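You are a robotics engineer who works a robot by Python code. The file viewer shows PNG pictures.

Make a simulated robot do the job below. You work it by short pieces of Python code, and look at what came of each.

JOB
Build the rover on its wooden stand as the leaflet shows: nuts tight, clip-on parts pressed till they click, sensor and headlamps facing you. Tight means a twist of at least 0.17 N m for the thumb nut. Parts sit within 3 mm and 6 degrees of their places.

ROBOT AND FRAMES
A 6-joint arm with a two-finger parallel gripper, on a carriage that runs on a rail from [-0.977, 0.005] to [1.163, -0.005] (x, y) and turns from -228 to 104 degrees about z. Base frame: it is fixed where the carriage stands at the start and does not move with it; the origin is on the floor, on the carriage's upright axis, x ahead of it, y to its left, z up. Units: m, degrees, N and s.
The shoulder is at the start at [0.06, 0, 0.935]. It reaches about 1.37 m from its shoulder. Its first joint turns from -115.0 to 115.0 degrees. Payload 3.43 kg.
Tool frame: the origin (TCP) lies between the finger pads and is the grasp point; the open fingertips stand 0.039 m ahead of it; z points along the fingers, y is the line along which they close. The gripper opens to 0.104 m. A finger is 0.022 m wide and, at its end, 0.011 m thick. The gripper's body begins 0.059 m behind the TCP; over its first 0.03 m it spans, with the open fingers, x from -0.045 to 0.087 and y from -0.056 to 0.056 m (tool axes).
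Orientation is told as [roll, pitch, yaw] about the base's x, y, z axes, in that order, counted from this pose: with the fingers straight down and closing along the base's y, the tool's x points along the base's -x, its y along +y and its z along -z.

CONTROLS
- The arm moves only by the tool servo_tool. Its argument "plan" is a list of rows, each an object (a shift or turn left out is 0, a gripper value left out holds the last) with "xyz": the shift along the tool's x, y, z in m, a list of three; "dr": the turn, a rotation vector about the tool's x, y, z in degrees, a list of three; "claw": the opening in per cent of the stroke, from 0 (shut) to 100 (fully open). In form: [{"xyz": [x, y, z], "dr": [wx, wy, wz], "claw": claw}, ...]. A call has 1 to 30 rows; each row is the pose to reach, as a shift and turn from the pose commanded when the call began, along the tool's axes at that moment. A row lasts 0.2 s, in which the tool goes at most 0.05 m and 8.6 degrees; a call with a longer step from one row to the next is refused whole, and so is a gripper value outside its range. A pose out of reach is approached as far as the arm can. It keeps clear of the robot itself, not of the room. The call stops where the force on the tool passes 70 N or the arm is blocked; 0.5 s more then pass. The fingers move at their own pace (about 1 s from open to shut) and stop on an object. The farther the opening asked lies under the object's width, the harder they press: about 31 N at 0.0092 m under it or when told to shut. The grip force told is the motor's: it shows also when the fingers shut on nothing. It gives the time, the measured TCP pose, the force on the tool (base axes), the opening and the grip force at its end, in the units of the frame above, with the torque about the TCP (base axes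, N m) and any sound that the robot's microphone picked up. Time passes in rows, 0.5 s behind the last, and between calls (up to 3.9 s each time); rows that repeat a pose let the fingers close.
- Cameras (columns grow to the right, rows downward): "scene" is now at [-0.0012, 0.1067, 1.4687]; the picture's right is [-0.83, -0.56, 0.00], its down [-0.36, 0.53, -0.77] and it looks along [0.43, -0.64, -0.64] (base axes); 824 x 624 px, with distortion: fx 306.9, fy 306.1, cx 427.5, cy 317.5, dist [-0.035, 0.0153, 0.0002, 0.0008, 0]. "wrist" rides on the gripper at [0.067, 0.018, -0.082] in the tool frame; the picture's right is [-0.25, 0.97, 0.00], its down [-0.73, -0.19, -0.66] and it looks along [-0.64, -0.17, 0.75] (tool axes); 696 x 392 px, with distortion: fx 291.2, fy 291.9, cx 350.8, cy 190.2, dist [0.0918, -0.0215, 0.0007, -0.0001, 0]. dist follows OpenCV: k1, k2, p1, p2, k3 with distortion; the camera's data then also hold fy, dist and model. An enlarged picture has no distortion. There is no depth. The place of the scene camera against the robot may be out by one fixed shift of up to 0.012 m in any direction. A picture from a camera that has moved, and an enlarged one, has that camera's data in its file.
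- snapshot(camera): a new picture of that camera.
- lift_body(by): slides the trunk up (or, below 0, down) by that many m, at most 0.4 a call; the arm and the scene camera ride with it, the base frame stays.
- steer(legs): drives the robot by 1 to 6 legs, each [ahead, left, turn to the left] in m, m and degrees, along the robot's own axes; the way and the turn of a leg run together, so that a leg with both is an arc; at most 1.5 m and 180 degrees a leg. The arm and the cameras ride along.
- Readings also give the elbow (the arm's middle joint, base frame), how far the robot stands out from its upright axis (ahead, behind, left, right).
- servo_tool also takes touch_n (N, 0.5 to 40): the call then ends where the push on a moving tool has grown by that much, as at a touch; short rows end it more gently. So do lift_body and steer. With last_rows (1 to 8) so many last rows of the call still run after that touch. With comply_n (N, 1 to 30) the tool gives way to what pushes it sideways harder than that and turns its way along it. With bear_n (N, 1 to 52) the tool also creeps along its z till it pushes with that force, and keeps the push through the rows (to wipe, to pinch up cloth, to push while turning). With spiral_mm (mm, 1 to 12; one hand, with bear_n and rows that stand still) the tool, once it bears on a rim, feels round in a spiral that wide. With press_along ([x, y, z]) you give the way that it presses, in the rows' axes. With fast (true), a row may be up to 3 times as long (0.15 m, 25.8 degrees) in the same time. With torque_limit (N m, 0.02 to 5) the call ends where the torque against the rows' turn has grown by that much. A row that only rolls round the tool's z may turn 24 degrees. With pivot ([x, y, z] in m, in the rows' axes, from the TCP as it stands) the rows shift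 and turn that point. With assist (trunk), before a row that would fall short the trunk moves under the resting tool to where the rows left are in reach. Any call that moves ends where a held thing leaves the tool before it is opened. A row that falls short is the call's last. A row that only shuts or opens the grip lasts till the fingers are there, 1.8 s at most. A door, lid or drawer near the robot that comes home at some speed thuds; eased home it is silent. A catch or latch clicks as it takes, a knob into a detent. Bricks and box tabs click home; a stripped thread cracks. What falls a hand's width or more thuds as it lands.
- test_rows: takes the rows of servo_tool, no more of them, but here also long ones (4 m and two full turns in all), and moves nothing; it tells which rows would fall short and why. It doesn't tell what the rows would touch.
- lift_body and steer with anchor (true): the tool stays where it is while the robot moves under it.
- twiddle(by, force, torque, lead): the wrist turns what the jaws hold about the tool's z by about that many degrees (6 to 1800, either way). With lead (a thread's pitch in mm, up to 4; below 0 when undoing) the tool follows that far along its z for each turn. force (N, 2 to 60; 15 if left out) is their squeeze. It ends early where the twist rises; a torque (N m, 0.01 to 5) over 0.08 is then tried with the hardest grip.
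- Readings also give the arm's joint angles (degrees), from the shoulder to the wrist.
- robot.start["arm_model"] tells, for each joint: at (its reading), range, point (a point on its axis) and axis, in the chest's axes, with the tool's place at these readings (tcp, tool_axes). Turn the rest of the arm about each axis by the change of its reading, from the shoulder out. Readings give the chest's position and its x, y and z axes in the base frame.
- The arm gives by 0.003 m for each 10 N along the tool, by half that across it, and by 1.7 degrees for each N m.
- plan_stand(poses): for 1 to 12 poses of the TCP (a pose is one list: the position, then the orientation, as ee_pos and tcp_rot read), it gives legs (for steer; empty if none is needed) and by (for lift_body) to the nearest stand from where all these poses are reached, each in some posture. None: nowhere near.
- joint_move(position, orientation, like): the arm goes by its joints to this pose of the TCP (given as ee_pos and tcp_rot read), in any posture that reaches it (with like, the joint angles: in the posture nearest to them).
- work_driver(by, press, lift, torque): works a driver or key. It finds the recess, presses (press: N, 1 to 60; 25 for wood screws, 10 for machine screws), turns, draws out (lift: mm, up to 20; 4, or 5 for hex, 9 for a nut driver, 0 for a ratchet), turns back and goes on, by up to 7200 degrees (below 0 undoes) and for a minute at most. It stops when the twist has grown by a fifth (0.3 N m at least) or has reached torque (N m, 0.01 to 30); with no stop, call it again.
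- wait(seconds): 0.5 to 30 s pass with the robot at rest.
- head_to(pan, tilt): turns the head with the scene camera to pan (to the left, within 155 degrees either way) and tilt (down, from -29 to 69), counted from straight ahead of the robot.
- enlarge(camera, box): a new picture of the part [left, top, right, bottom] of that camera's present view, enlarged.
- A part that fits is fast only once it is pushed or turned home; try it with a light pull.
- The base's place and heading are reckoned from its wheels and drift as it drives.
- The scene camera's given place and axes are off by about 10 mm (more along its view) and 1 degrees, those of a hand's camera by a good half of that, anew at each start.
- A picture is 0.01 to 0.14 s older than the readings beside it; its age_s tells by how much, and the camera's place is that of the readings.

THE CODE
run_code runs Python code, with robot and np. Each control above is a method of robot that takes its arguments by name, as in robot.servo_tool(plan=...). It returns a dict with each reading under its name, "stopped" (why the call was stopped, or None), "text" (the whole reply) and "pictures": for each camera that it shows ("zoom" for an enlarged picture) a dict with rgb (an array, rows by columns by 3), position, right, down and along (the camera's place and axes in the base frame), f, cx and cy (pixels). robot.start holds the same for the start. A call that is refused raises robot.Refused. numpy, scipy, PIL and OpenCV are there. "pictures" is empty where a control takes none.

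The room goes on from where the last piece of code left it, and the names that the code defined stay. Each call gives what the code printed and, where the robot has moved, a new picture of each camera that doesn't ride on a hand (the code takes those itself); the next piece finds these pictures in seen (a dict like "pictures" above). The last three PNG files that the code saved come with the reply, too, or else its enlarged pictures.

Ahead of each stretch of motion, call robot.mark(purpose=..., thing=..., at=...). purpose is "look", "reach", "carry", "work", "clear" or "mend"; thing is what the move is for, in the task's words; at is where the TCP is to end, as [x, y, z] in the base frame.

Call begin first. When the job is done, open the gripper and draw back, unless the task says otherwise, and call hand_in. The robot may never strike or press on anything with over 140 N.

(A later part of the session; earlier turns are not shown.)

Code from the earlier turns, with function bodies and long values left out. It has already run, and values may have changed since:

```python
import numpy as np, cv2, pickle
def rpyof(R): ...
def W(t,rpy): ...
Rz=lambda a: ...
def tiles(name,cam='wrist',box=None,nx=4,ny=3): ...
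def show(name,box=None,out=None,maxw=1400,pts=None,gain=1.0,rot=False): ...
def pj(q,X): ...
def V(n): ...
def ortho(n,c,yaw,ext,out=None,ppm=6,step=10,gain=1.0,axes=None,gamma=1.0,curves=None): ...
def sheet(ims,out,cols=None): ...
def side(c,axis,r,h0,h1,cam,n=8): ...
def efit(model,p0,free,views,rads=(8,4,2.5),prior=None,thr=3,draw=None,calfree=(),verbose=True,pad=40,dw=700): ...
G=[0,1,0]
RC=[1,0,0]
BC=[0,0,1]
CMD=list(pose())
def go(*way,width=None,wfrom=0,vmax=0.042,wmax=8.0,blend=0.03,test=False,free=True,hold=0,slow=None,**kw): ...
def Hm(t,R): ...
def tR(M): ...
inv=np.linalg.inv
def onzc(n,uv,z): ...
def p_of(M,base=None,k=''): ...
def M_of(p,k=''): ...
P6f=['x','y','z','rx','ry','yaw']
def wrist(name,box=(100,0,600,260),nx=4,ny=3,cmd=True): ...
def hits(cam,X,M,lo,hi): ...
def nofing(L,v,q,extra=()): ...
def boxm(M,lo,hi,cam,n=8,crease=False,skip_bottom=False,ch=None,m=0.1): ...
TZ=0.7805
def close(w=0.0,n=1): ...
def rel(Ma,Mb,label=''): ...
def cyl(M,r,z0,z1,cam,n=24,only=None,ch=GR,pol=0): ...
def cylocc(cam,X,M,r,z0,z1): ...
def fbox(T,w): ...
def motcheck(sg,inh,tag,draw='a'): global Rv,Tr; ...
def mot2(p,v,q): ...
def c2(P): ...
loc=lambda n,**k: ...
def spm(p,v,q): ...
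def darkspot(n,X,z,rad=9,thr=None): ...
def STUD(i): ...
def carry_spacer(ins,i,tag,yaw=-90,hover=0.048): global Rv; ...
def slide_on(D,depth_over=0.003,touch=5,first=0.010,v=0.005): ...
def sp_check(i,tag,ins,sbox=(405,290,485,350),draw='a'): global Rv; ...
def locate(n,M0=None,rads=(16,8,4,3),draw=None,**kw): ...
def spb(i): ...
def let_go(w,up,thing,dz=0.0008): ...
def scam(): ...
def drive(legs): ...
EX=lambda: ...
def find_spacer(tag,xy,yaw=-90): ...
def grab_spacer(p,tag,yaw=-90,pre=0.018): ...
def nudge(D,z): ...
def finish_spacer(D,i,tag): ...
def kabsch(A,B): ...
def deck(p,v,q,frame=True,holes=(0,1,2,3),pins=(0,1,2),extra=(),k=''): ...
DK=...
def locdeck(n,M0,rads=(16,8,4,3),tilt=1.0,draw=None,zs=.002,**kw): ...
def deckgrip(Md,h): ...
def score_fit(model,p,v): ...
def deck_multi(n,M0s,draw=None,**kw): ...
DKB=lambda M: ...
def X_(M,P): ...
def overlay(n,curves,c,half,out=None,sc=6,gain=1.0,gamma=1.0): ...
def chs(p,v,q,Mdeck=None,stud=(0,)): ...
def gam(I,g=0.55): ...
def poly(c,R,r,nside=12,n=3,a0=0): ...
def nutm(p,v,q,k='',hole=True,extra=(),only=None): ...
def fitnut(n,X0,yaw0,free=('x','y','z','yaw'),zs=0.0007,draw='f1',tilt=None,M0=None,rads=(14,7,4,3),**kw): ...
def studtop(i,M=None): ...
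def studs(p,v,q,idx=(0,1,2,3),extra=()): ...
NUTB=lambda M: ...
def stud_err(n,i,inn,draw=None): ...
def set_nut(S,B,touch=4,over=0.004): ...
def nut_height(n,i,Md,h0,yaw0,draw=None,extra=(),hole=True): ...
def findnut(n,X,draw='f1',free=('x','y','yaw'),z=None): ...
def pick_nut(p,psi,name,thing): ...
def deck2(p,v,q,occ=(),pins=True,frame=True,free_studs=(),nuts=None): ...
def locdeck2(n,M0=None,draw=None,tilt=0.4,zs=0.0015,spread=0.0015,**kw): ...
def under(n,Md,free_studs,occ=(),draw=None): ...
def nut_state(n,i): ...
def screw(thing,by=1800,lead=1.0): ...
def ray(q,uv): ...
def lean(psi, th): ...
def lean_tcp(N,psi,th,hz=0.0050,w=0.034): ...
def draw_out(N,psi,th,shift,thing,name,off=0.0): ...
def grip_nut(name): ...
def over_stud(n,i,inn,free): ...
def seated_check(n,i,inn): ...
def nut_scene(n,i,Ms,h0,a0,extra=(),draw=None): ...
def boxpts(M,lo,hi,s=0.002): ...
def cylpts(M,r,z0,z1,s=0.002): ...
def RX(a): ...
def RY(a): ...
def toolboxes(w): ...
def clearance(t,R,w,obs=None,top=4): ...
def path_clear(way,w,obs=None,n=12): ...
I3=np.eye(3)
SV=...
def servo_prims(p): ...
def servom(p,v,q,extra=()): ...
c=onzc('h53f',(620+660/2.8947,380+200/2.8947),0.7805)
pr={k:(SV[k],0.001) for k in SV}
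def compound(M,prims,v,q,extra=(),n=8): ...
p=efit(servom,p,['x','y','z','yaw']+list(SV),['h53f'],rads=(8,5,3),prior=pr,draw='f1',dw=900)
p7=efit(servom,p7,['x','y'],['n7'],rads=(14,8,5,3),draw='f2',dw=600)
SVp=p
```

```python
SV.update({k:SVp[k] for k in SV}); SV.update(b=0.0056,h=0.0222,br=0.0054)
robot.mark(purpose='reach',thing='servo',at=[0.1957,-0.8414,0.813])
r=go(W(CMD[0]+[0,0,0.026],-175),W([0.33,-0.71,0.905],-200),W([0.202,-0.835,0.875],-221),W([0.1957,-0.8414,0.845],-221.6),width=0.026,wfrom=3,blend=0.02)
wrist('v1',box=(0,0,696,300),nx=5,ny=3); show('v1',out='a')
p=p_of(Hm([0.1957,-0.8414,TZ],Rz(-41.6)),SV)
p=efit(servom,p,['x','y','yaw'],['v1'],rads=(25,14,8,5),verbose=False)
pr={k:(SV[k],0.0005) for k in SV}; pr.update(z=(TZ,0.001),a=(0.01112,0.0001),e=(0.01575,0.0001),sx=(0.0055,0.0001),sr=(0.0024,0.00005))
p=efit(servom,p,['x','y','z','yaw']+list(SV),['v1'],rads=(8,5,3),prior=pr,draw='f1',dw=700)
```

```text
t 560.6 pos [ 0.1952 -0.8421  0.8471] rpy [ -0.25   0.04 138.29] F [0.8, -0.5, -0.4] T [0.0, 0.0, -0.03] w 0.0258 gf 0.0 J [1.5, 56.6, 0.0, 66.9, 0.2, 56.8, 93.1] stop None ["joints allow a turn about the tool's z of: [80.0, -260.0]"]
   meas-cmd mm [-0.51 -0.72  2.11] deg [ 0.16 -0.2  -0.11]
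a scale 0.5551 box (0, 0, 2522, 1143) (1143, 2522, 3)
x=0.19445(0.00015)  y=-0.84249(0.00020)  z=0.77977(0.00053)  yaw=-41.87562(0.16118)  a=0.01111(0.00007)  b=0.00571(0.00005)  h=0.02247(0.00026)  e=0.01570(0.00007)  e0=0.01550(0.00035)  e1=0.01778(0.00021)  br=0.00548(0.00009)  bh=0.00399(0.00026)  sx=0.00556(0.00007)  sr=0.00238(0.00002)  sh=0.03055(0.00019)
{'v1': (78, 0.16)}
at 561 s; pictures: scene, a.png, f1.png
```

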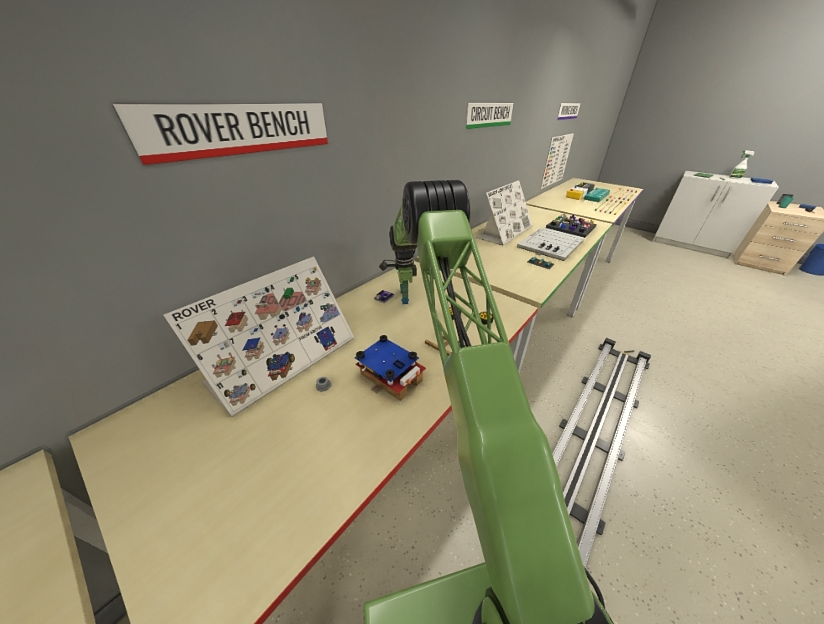

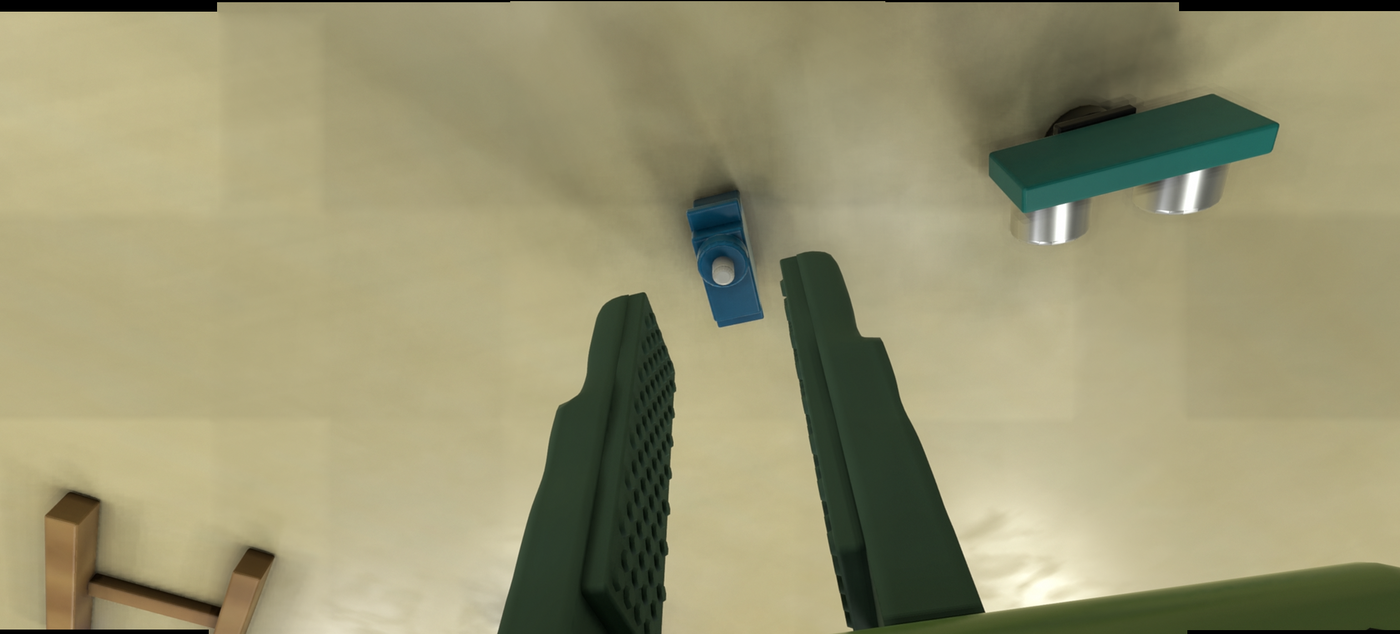

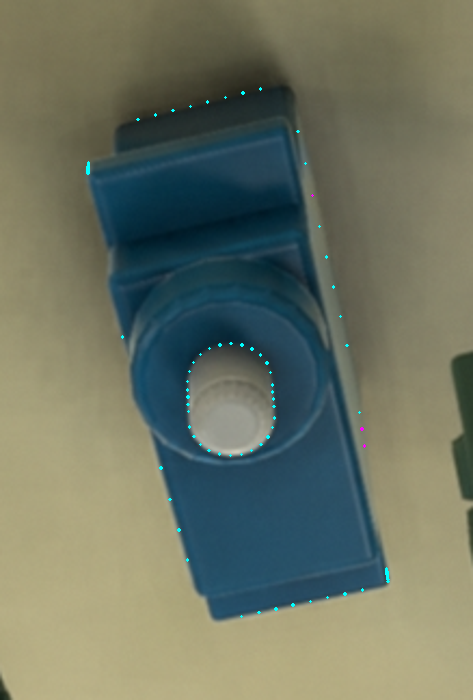

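```python
SV.update({k:p[k] for k in SV}); SV['b']=0.0058
Msv=M_of(p); X=np.array([p['x'],p['y'],p['z']+0.0325]); ps=p['yaw']-180
robot.mark(purpose='reach',thing='servo',at=[float(v) for v in X])
go(W(X+[0,0,0.02],ps),W(X,ps),vmax=0.012,blend=0.004)
close(0.0)
wrist('v2',box=(270,60,440,230),nx=2,ny=2)
def fitservo(n,M0,draw='f1',tilt=1.0,zs=0.0007):
    p=p_of(M0,SV); p0=dict(p)
    pr={'x':(p['x'],0.002),'y':(p['y'],0.002),'z':(p['z'],zs),'rx':(p['rx'],tilt),'ry':(p['ry'],tilt),'yaw':(p['yaw'],1.0)}
    p=efit(servom,p,['x','y'],[n],rads=(12,8),prior={k:pr[k] for k in 'xy'},verbose=False)
    p=efit(servom,p,P6f,[n],rads=(6,4,3),prior=pr,draw=draw,dw=600)
    return M_of(p)
M=fitservo('v2',Msv); insv=inv(Hm(*CMD))@M; print(insv)
```

```text
t 561.8 pos [ 0.1945 -0.8429  0.8131] rpy [ -0.32   0.12 138.3 ] F [-0.2, 0.1, 0.5] T [-0.03, 0.0, 0.01] w 0.0258 gf 0.1 J [1.5, 58.2, 0.0, 67.6, 0.2, 54.4, 93.1] stop None ["joints allow a turn about the tool's z of: [80.0, -260.0]"]
   meas-cmd mm [ 0.07 -0.43  0.88] deg [ 0.16 -0.3   0.18]
t 562.5 pos [ 0.1945 -0.8429  0.813 ] rpy [ -0.32   0.11 138.3 ] F [0.5, -1.1, 0.5] T [0.02, 0.02, 0.03] w 0.0121 gf 31.4 J [1.5, 58.2, 0.0, 67.6, 0.2, 54.4, 93.1] stop None ['mean force: [-0.1, 0.06, 0.17]', "joints allow a turn about the tool's z of: [80.0, -260.0]"]
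x=0.19379(0.00008)  y=-0.84254(0.00010)  z=0.77916(0.00015)  rx=-0.21734(0.15133)  ry=0.12797(0.08656)  yaw=-41.63979(0.28486)
{'v2': (59, 0.11)}
[[ 1.     -0.0041  0.0022 -0.0005]
 [-0.0041 -1.     -0.0038  0.0005]
 [ 0.0022  0.0038 -1.      0.0331]
 [ 0.      0.      0.      1.    ]]
at 563 s; pictures: scene, f1.png
```

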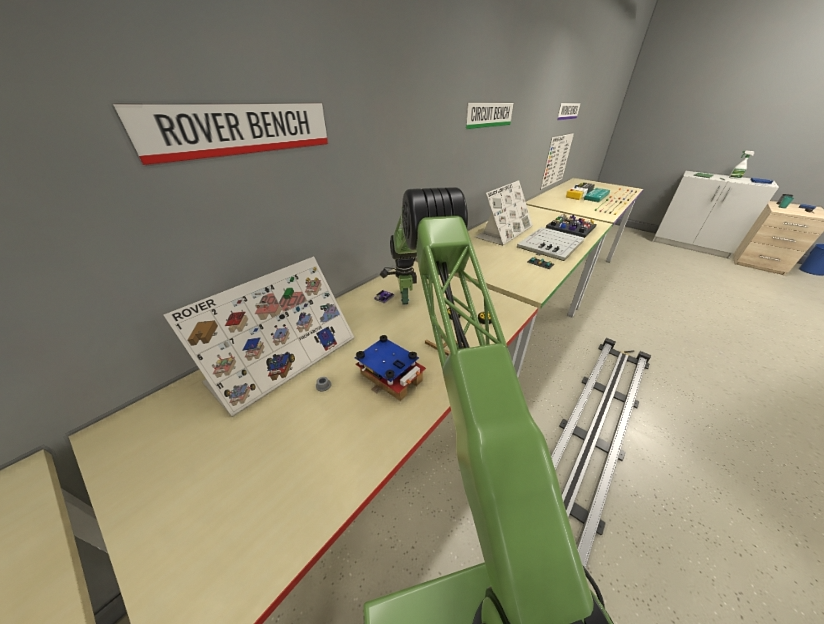

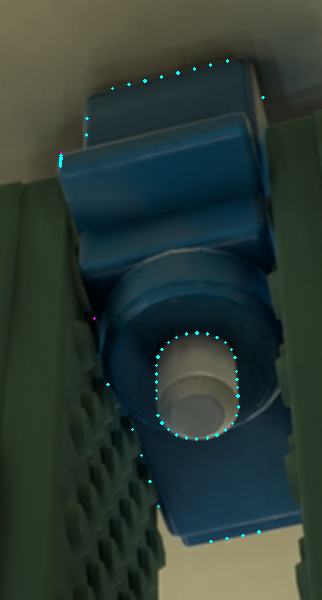

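```python
DECK=Hm([0.5213,-0.6110,0.8535],Rz(89.9)); SSEAT=Hm([DK['sfx'],0,0],I3)
tp,Rp=tR(DECK@SSEAT@inv(insv)); print(tp,rpyof(Rp))
robot.mark(purpose='carry',thing='servo',at=[float(v) for v in tp])
r=go(W(CMD[0]+[0.004,0.006,0.05],-218),W([0.33,-0.72,0.92],-165),W([0.48,-0.60,0.925],-100),W(tp+[0,0,0.028],Rp),W(tp+[0,0,0.0095],Rp),blend=0.015)
wrist('v3',box=(0,0,696,300),nx=5,ny=3); show('v3',out='a')
tiles('sv3','scene',box=(352,328,428,392),nx=1,ny=1); show('sv3',out='b')
SVB=lambda M:(M,np.array([-0.017,-0.007,-0.0005]),np.array([0.017,0.007,0.031]))
Mh=Hm(*CMD)@insv
Md=locdeck2('v3',M0=DECK,occ=[SVB(Mh)],draw='f1')
rel(Md@SSEAT,Mh,'servo vs seat')
```

```text
[ 0.521  -0.5751  0.8866] [ -0.2179   0.1271 -90.3363]
t 566.8 pos [ 0.5209 -0.5747  0.8962] rpy [ -0.21   0.   -90.27] F [-0.2, 0.4, -1.3] T [0.01, -0.01, 0.0] w 0.0121 gf 30.9 J [-7.1, 29.3, 0.0, 127.2, -0.3, 23.5, -29.4] stop None ["joints allow a turn about the tool's z of: [200.0, -140.0]"]
   meas-cmd mm [-0.1   0.46  0.14] deg [-0.13 -0.01  0.06]
a scale 0.5551 box (0, 0, 2522, 1143) (1143, 2522, 3)
b scale 1.6949 box (0, 0, 698, 590) (590, 698, 3)
scores [(84, 88), (84, 88), (84, 88), (84, 88), (84, 88), (84, 88), (84, 88)]
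x=0.52183(0.00007)  y=-0.61092(0.00003)  z=0.85338(0.00006)  rx=-0.03209(0.13225)  ry=-0.39317(0.04673)  yaw=89.88805(0.04373)
{'v3': (88, 0.1)}
servo vs seat mm [-0.01  0.53  9.38] deg [0.03 0.39 0.01]
at 567 s; pictures: scene, a.png, b.png, f1.png
```

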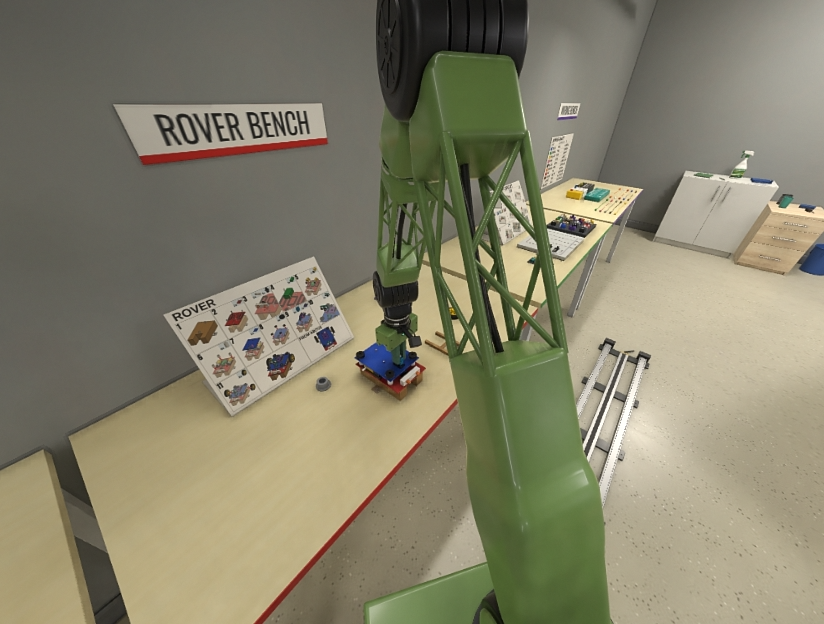

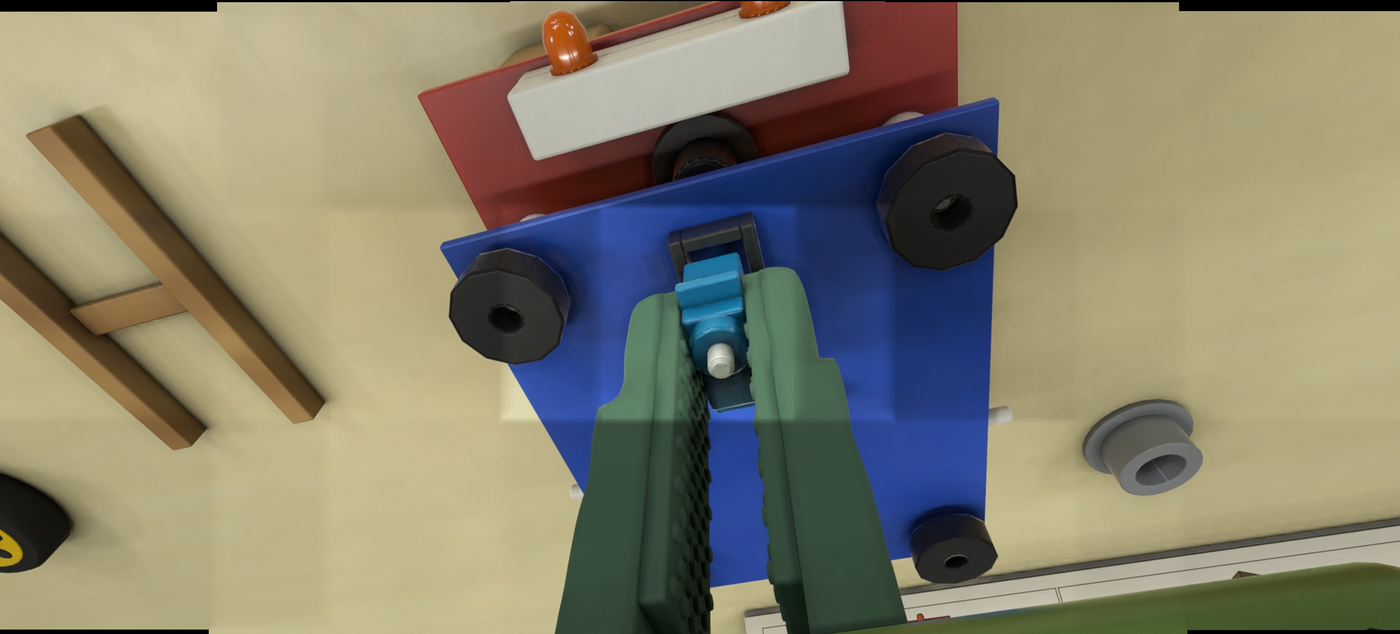

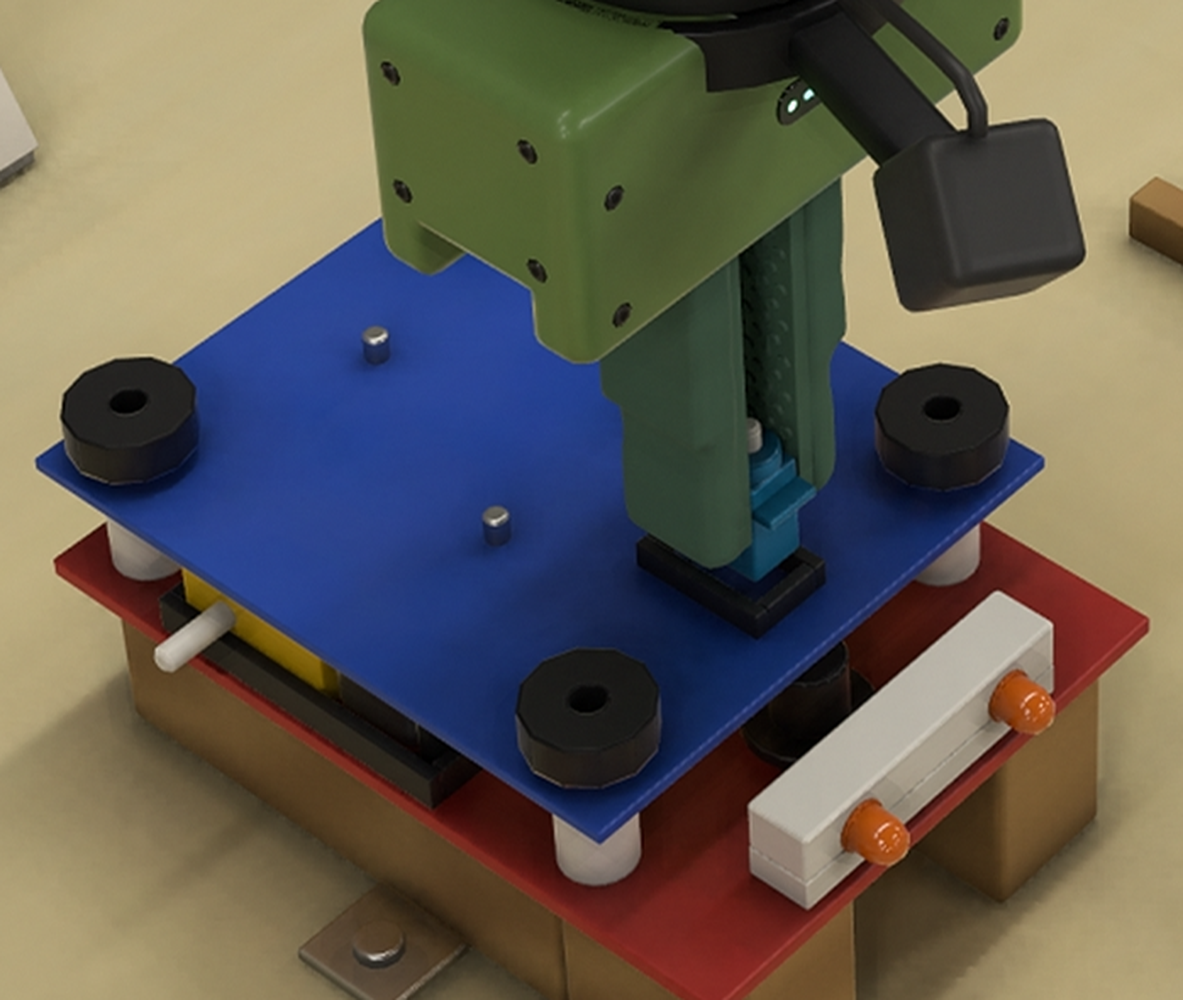

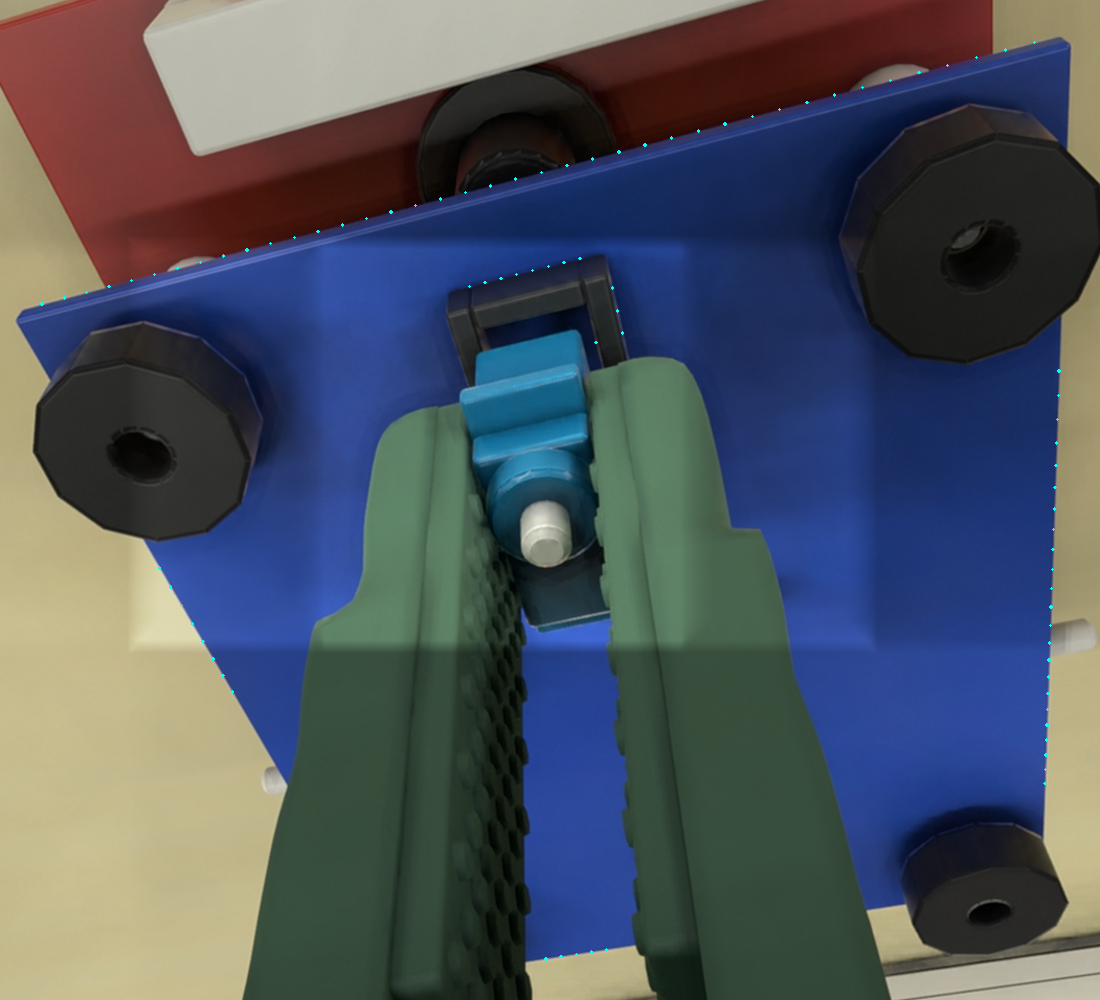

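```python
def servo_prims(p):
    S=Hm([p['sx'],0,0],I3); c=p.get('chan',RC) if not isinstance(p.get('chan',0),float) else RC
    c=SVCH
    return [('b',(-p['a'],-p['b'],0),(p['a'],p['b'],p['h']),c,0),('b',(-p['e'],-p['b'],p['e0']),(p['e'],p['b'],p['e1']),c,0),
            ('c',S,p['br'],p['h'],p['h']+p['bh'],c,0),('c',S,p['sr'],p['h']+p['bh'],p['sh'],RC,1)]
SVCH=G
M=fitservo('v3',Mh,tilt=0.3,zs=0.0003); rel(Md@SSEAT,M,'servo vs seat (wrist)')
Ms=locdeck2('sv3',M0=Hm([0.5199,-0.6100,0.8538],Rz(89.6)),tilt=0.15,zs=0.0002)
T=Ms@inv(Md)@Hm(*CMD); w=0.0121
FB=[(T,np.array([-0.0115,s*w/2 if s>0 else -w/2-0.012,-0.06]),np.array([0.0115,w/2+0.012 if s>0 else -w/2,0.0235])) for s in (1,-1)]
M0=Ms@inv(Md)@M
p=p_of(M0,SV); p=efit(lambda p,v,q:servom(p,v,q,FB),p,['x','y'],['sv3'],rads=(5,3,2.5),prior={'x':(p['x'],0.001),'y':(p['y'],0.001)},draw='f2',dw=500)
rel(Ms@SSEAT,M_of(p),'servo vs seat (scene)')
```

```text
x=0.52133(0.00008)  y=-0.57530(0.00009)  z=0.86319(0.00017)  rx=0.18409(0.13147)  ry=-0.24642(0.11009)  yaw=90.49413(0.22096)
{'v3': (56, 0.17)}
servo vs seat (wrist) mm [0.21 0.57 9.57] deg [0.22 0.15 0.61]
scores [(143, 213), (143, 213), (143, 213), (143, 213), (143, 213), (143, 213), (143, 213)]
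x=0.51991(0.00011)  y=-0.60958(0.00012)  z=0.85371(0.00014)  rx=0.03848(0.08879)  ry=-0.29163(0.07394)  yaw=89.65227(0.06586)
{'sv3': (158, 0.2)}
x=0.52030(0.00011)  y=-0.57365(0.00008)
{'sv3': (42, 0.33)}
servo vs seat (scene) mm [ 0.5  -0.17  9.56] deg [0.22 0.15 0.61]
at 567 s; pictures: f1.png, f2.png
```

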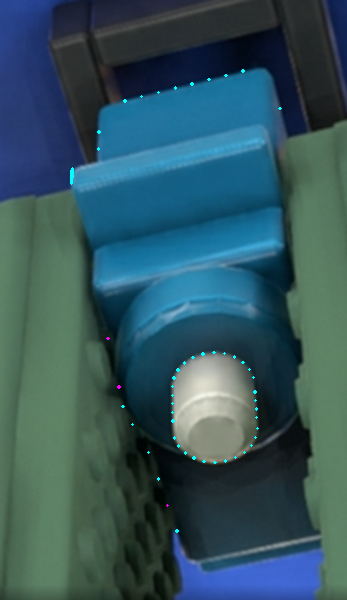

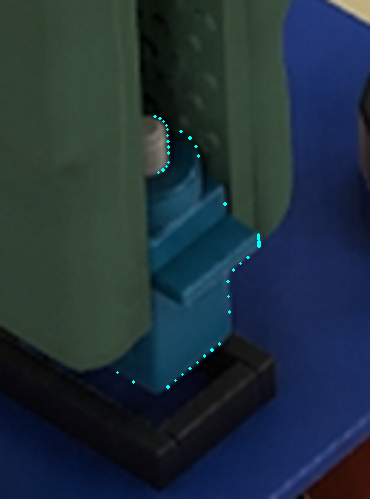

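```python
t,R=CMD[0].copy(),CMD[1].copy(); zs_=t[2]-0.0095
r=go(W(t+[0.0005,-0.0002,-0.002],R),W([t[0]+0.0005,t[1]-0.0002,zs_-0.003],R),vmax=0.003,blend=0.001,touch_n=7,free=False)
print('above seat mm',(CMD[0][2]-zs_)*1000)
wrist('v4',box=(0,0,696,300),nx=5,ny=3)
Mh=Hm(*CMD)@insv
Md=locdeck2('v4',M0=DECK,occ=[SVB(Mh)])
M=fitservo('v4',Mh,tilt=1,zs=0.0005); rel(Md@SSEAT,M,'servo vs seat (wrist)')
tiles('sv4','scene',box=(385,348,413,376),nx=1,ny=1); show('sv4',out='b',maxw=800)
```

```text
t 568.1 pos [ 0.5218 -0.5754  0.8949] rpy [ -0.07  -0.01 -90.27] F [0.3, -0.6, 0.7] T [0.0, 0.03, -0.01] w 0.0121 gf 31.0 J [-7.2, 29.5, 0.0, 127.2, -0.3, 23.2, -29.2] stop stopped in row 4: the force on the tool changed by as much as was asked; the commanded pose now lies on the row's line, as far along as the tool got ["joints allow a turn about the tool's z of: [200.0, -140.0]", "stopped in row 4: the force on the tool changed by as much as was asked; the commanded pose now lies on the row's line, as far along as the tool got"]
   meas-cmd mm [ 0.31 -0.06 11.3 ] deg [-0.14 -0.15  0.07]
   cmd now [ 0.5213 -0.5753  0.8945]
above seat mm 7.915235568650814
scores [(86, 89), (86, 89), (86, 89), (86, 89), (86, 89), (86, 89), (86, 89)]
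x=0.52187(0.00007)  y=-0.60997(0.00003)  z=0.85431(0.00006)  rx=0.08838(0.13085)  ry=-0.39728(0.04347)  yaw=89.95609(0.04290)
{'v4': (86, 0.1)}
x=0.52158(0.00010)  y=-0.57542(0.00013)  z=0.86161(0.00027)  rx=0.31873(0.15673)  ry=-0.28476(0.15273)  yaw=90.35676(0.25627)
{'v4': (56, 0.17)}
servo vs seat (wrist) mm [-0.88  0.33  7.06] deg [0.23 0.11 0.4 ]
b scale 1.8735 box (0, 0, 427, 429) (429, 427, 3)
at 568 s; pictures: scene, f1.png, b.png
```

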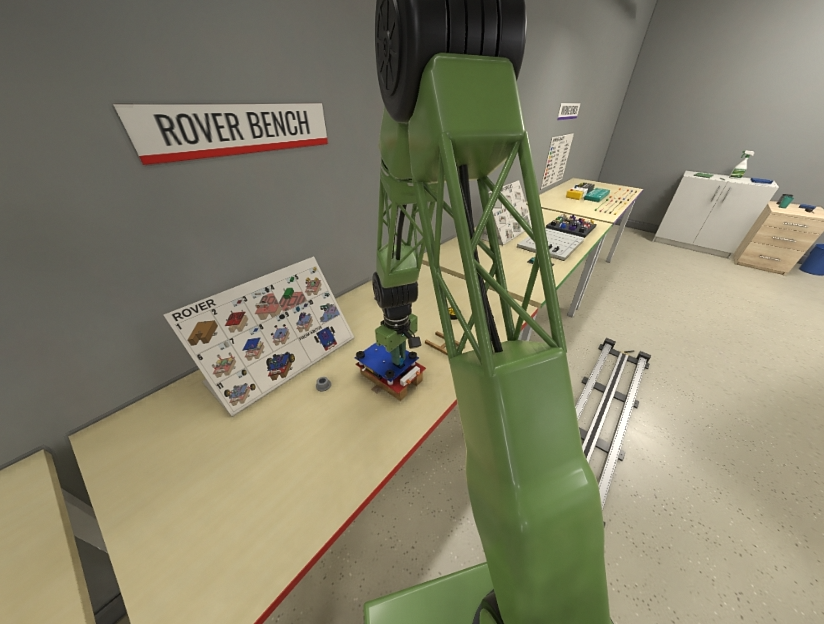

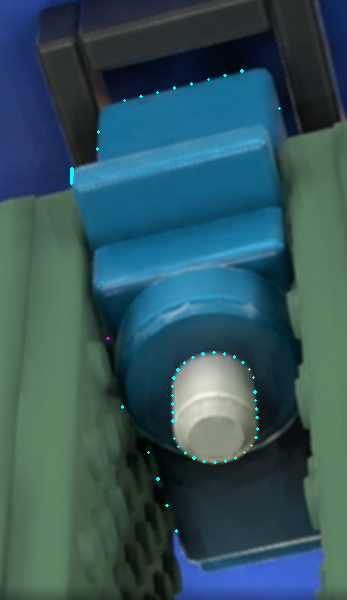

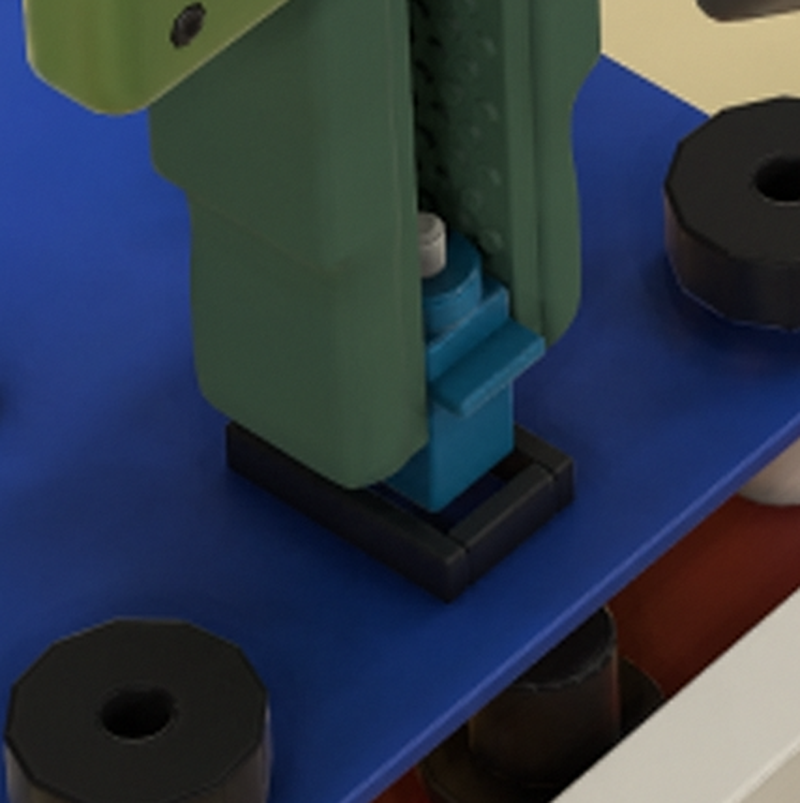

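```python
robot.mark(purpose='mend',thing='servo',at=[float(v) for v in CMD[0]+[0.0004,0.0012,-0.007]])
t,R=CMD[0].copy(),CMD[1].copy(); zs_=t[2]-0.0071
d=np.array([0.0004,0.0012,0])
r=go(W(t+d,R),W(t+d+[0,0,-0.002],R),W([t[0]+d[0],t[1]+d[1],zs_-0.003],R),vmax=0.002,blend=0.0003,touch_n=8,free=False)
print('above seat mm',(CMD[0][2]-zs_)*1000)
wrist('v5',box=(0,0,696,300),nx=5,ny=3)
Mh=Hm(*CMD)@insv
Md=locdeck2('v5',M0=DECK,occ=[SVB(Mh)])
M=fitservo('v5',Mh,tilt=1,zs=0.0005); rel(Md@SSEAT,M,'servo vs seat (wrist)')
tiles('sv5','scene',box=(385,348,413,376),nx=1,ny=1); show('sv5',out='b',maxw=800)
```

```text
t 570.0 pos [ 0.5219 -0.5744  0.8873] rpy [ -0.04   0.06 -90.39] F [-1.6, 0.7, 0.6] T [0.04, -0.06, -0.02] w 0.0121 gf 31.3 J [-7.1, 30.0, 0.0, 127.5, 0.1, 22.5, -29.6] stop stopped in row 7: the force on the tool changed by as much as was asked; the commanded pose now lies on the row's line, as far along as the tool got ["joints allow a turn about the tool's z of: [200.0, -140.0]", 'heard: snap', "stopped in row 7: the force on the tool changed by as much as was asked; the commanded pose now lies on the row's line, as far along as the tool got"]
   meas-cmd mm [ 0.17 -0.3   2.91] deg [-0.07 -0.17 -0.05]
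   cmd now [ 0.5217 -0.5741  0.888 ]
above seat mm 0.5918666704040065
scores [(71, 72), (71, 72), (71, 72), (71, 72), (71, 72), (71, 72), (71, 72)]
x=0.52174(0.00009)  y=-0.61050(0.00007)  z=0.85351(0.00006)  rx=0.21755(0.18442)  ry=-0.29070(0.18497)  yaw=89.92542(0.07013)
{'v5': (71, 0.13)}
x=0.52210(0.00009)  y=-0.57394(0.00012)  z=0.85514(0.00025)  rx=0.04527(0.15271)  ry=-0.71932(0.14613)  yaw=90.39896(0.23599)
{'v5': (57, 0.12)}
servo vs seat (wrist) mm [ 1.1  -0.31  1.44] deg [-0.17 -0.43  0.47]
b scale 1.8735 box (0, 0, 427, 429) (429, 427, 3)
at 570 s; pictures: scene, f1.png, b.png
```

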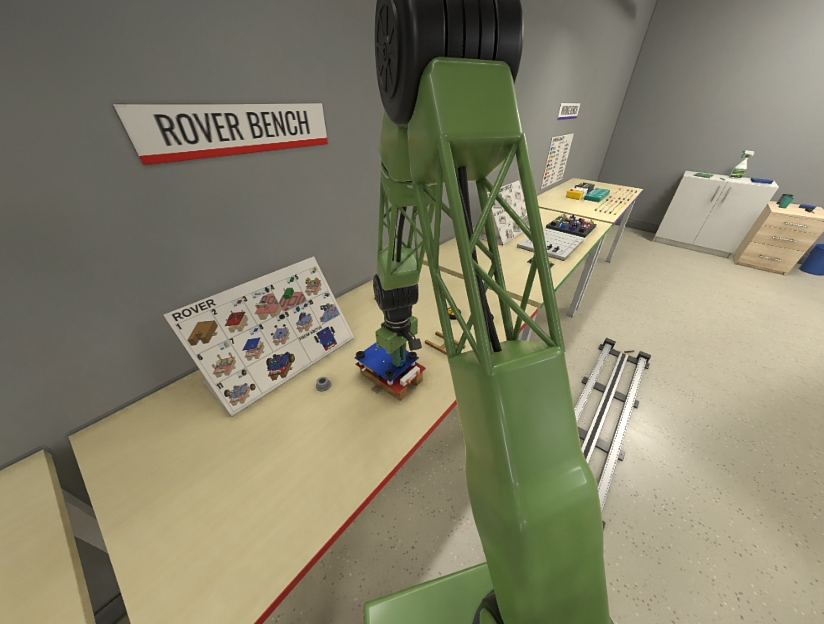

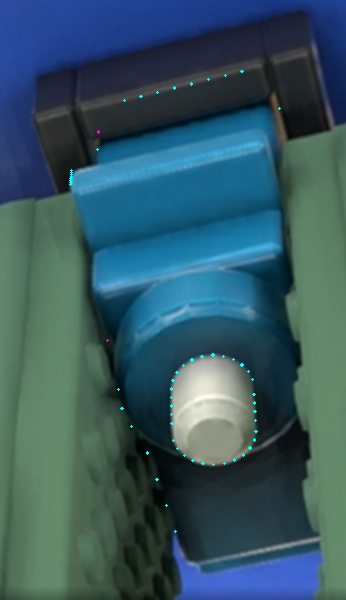

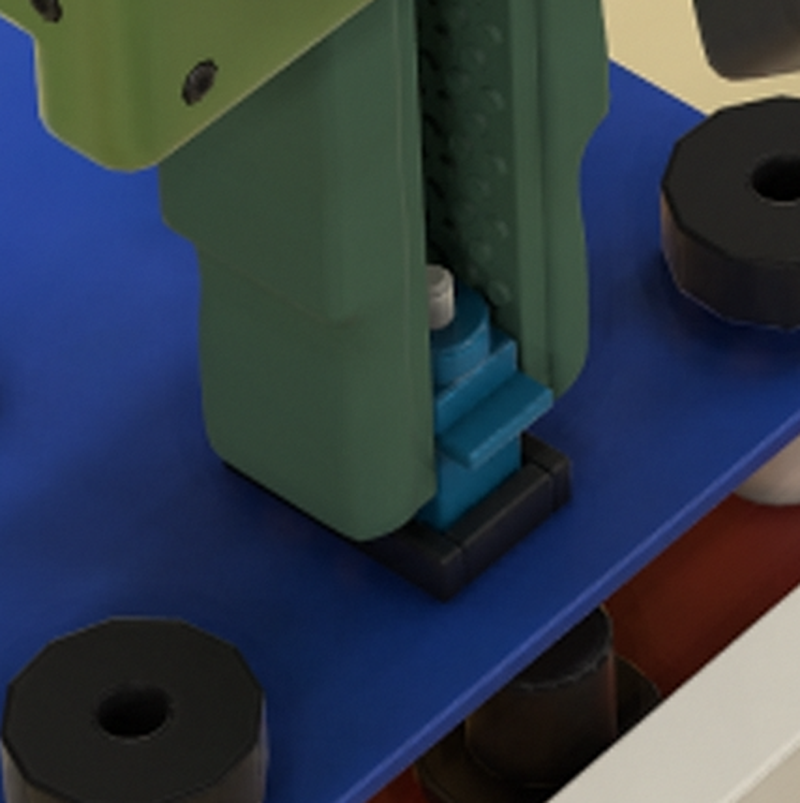

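```python
def pull_test(thing,dvec=(0,0,0.002),touch=2.5):
    robot.mark(purpose='work',thing=thing,at=[float(v) for v in CMD[0]])
    t,R=CMD[0].copy(),CMD[1].copy()
    r=go(W(t+np.array(dvec),R),vmax=0.0006,blend=0.0001,touch_n=touch,free=False)
    print('pulled mm',(CMD[0]-t)*1000)
    return r
r=pull_test('servo',(0,0,0.0024))
```

```text
t 570.9 pos [ 0.522  -0.5744  0.8873] rpy [ -0.07   0.06 -90.39] F [-2.3, 0.3, 0.7] T [-0.02, -0.12, -0.03] w 0.0121 gf 30.9 J [-7.1, 30.0, 0.0, 127.5, 0.0, 22.5, -29.6] stop stopped in row 2: the force on the tool changed by as much as was asked; the commanded pose now lies on the row's line, as far along as the tool got ["joints allow a turn about the tool's z of: [200.0, -140.0]", "stopped in row 2: the force on the tool changed by as much as was asked; the commanded pose now lies on the row's line, as far along as the tool got"]
   meas-cmd mm [ 0.25 -0.28 -3.09] deg [-0.06 -0.15 -0.05]
   cmd now [ 0.5217 -0.5741  0.888 ]
pulled mm [0. 0. 0.]
at 571 s; pictures: scene
```

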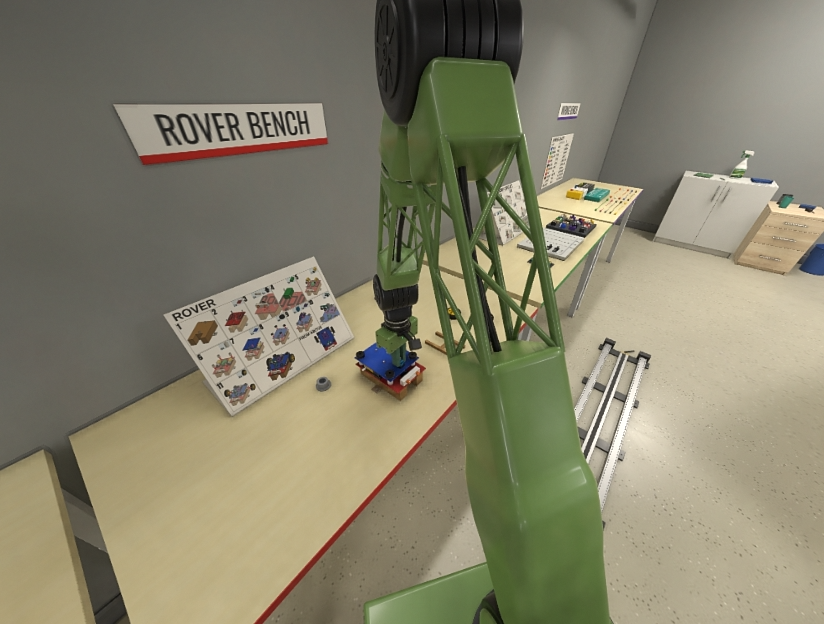

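```python
show('n7',box=(180,680,820,1030),out='a',maxw=1300,gain=1.2)
ims=[ortho(n,[0.21,-0.935,0.789],0,(-55,55,-55,55),ppm=6,step=10,gamma=0.8) for n in ('n7','h53f')]
sheet(ims,'o1',cols=2)
tiles('sb0','scene',box=(368,282,412,308),nx=1,ny=1); show('sb0',out='b',maxw=1100)
```

```text
a scale 2.0312 box (180, 680, 820, 1030) (1143, 2522, 3)
b scale 1.6393 box (0, 0, 671, 398) (398, 671, 3)
at 571 s; pictures: a.png, o1.png, b.png
```

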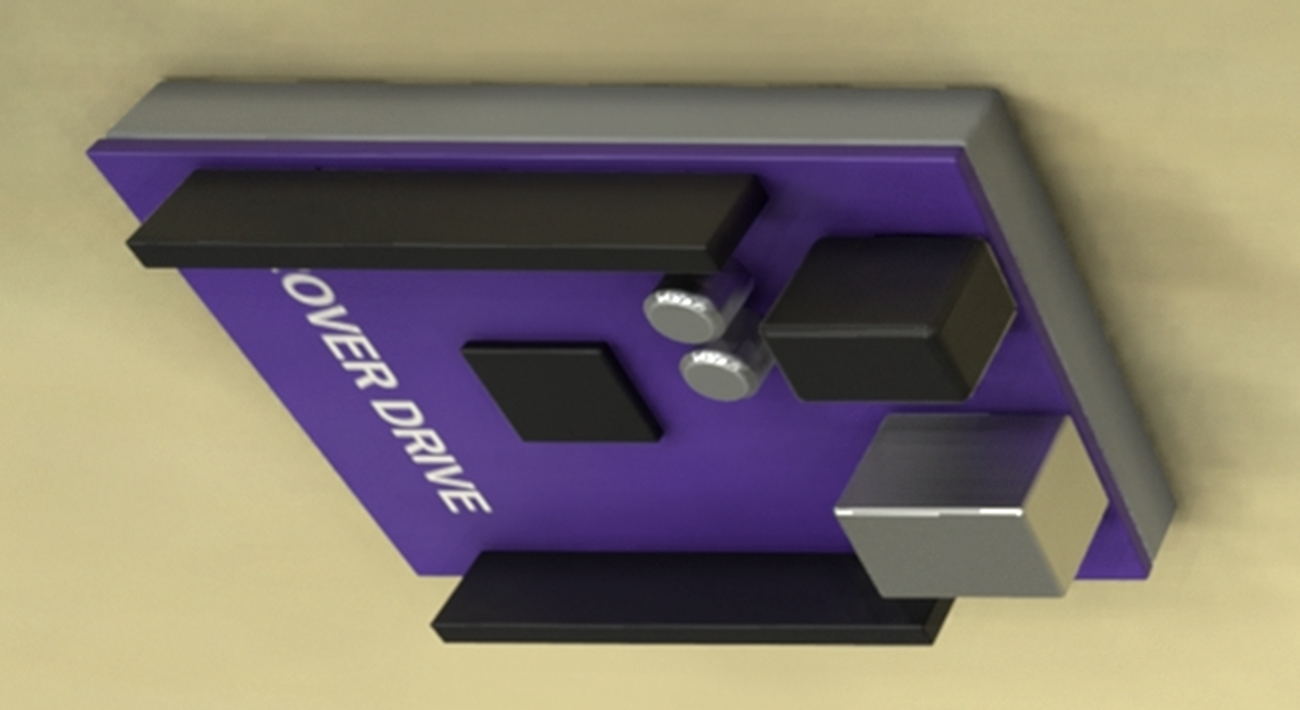

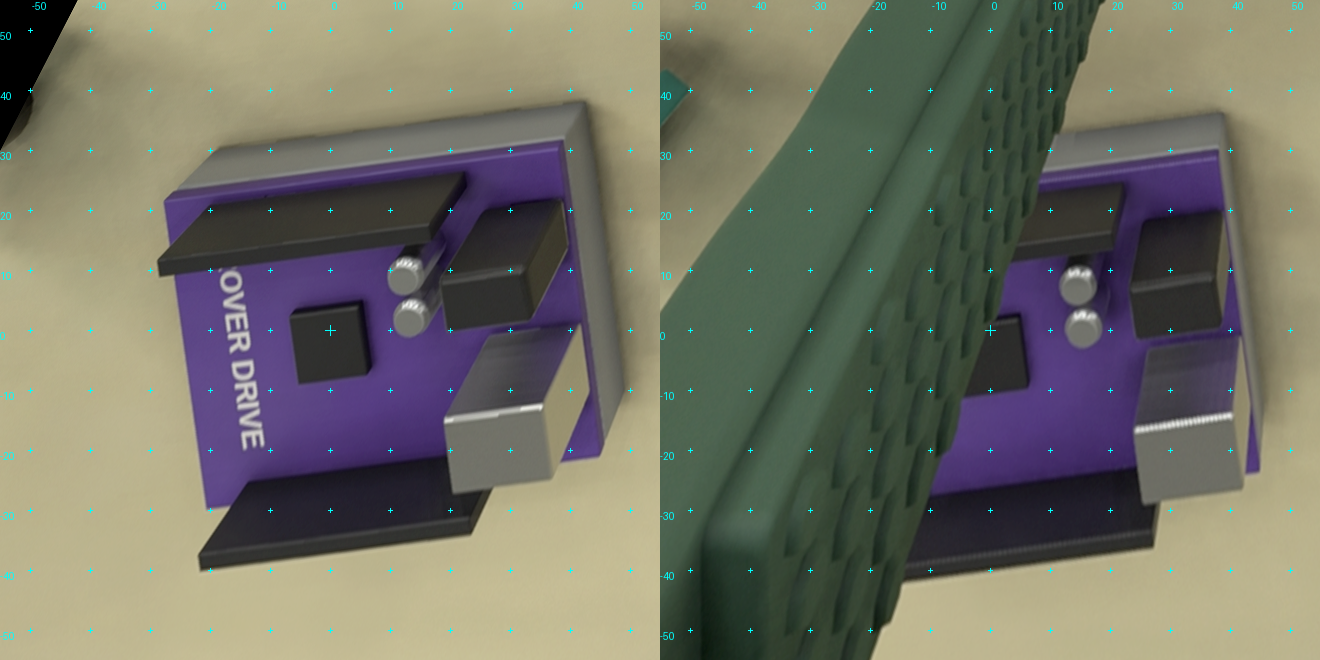

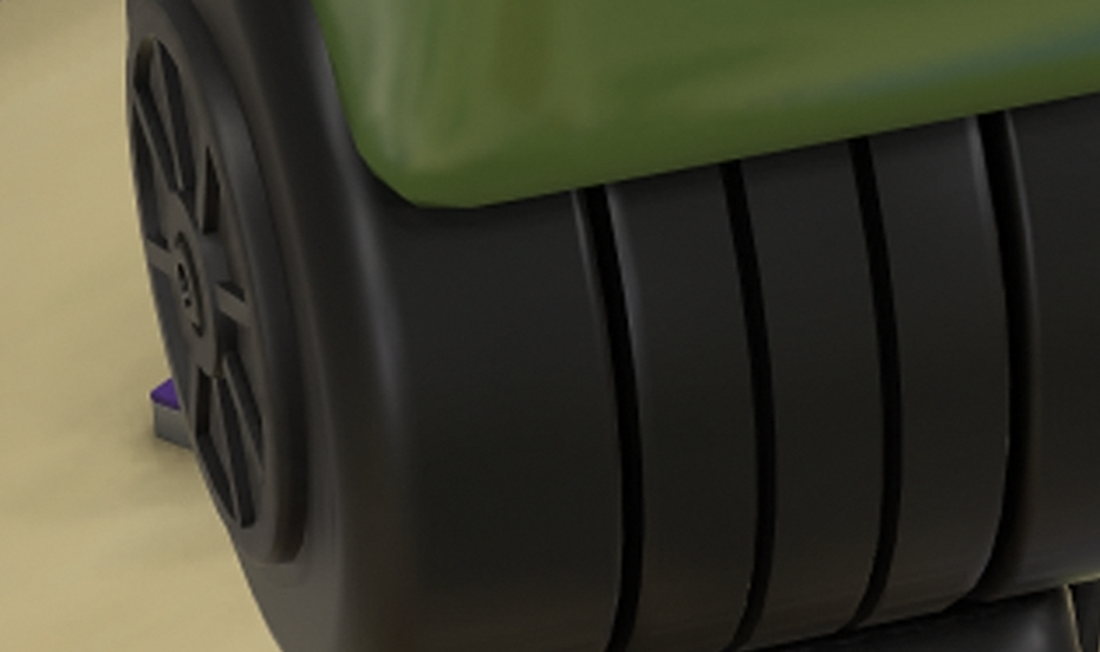

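```python
show('n16',box=(130,540,760,1060),out='a',maxw=1400)
```

```text
a scale 1.9231 box (130, 540, 760, 1060) (1143, 2522, 3)
at 571 s; pictures: a.png
```

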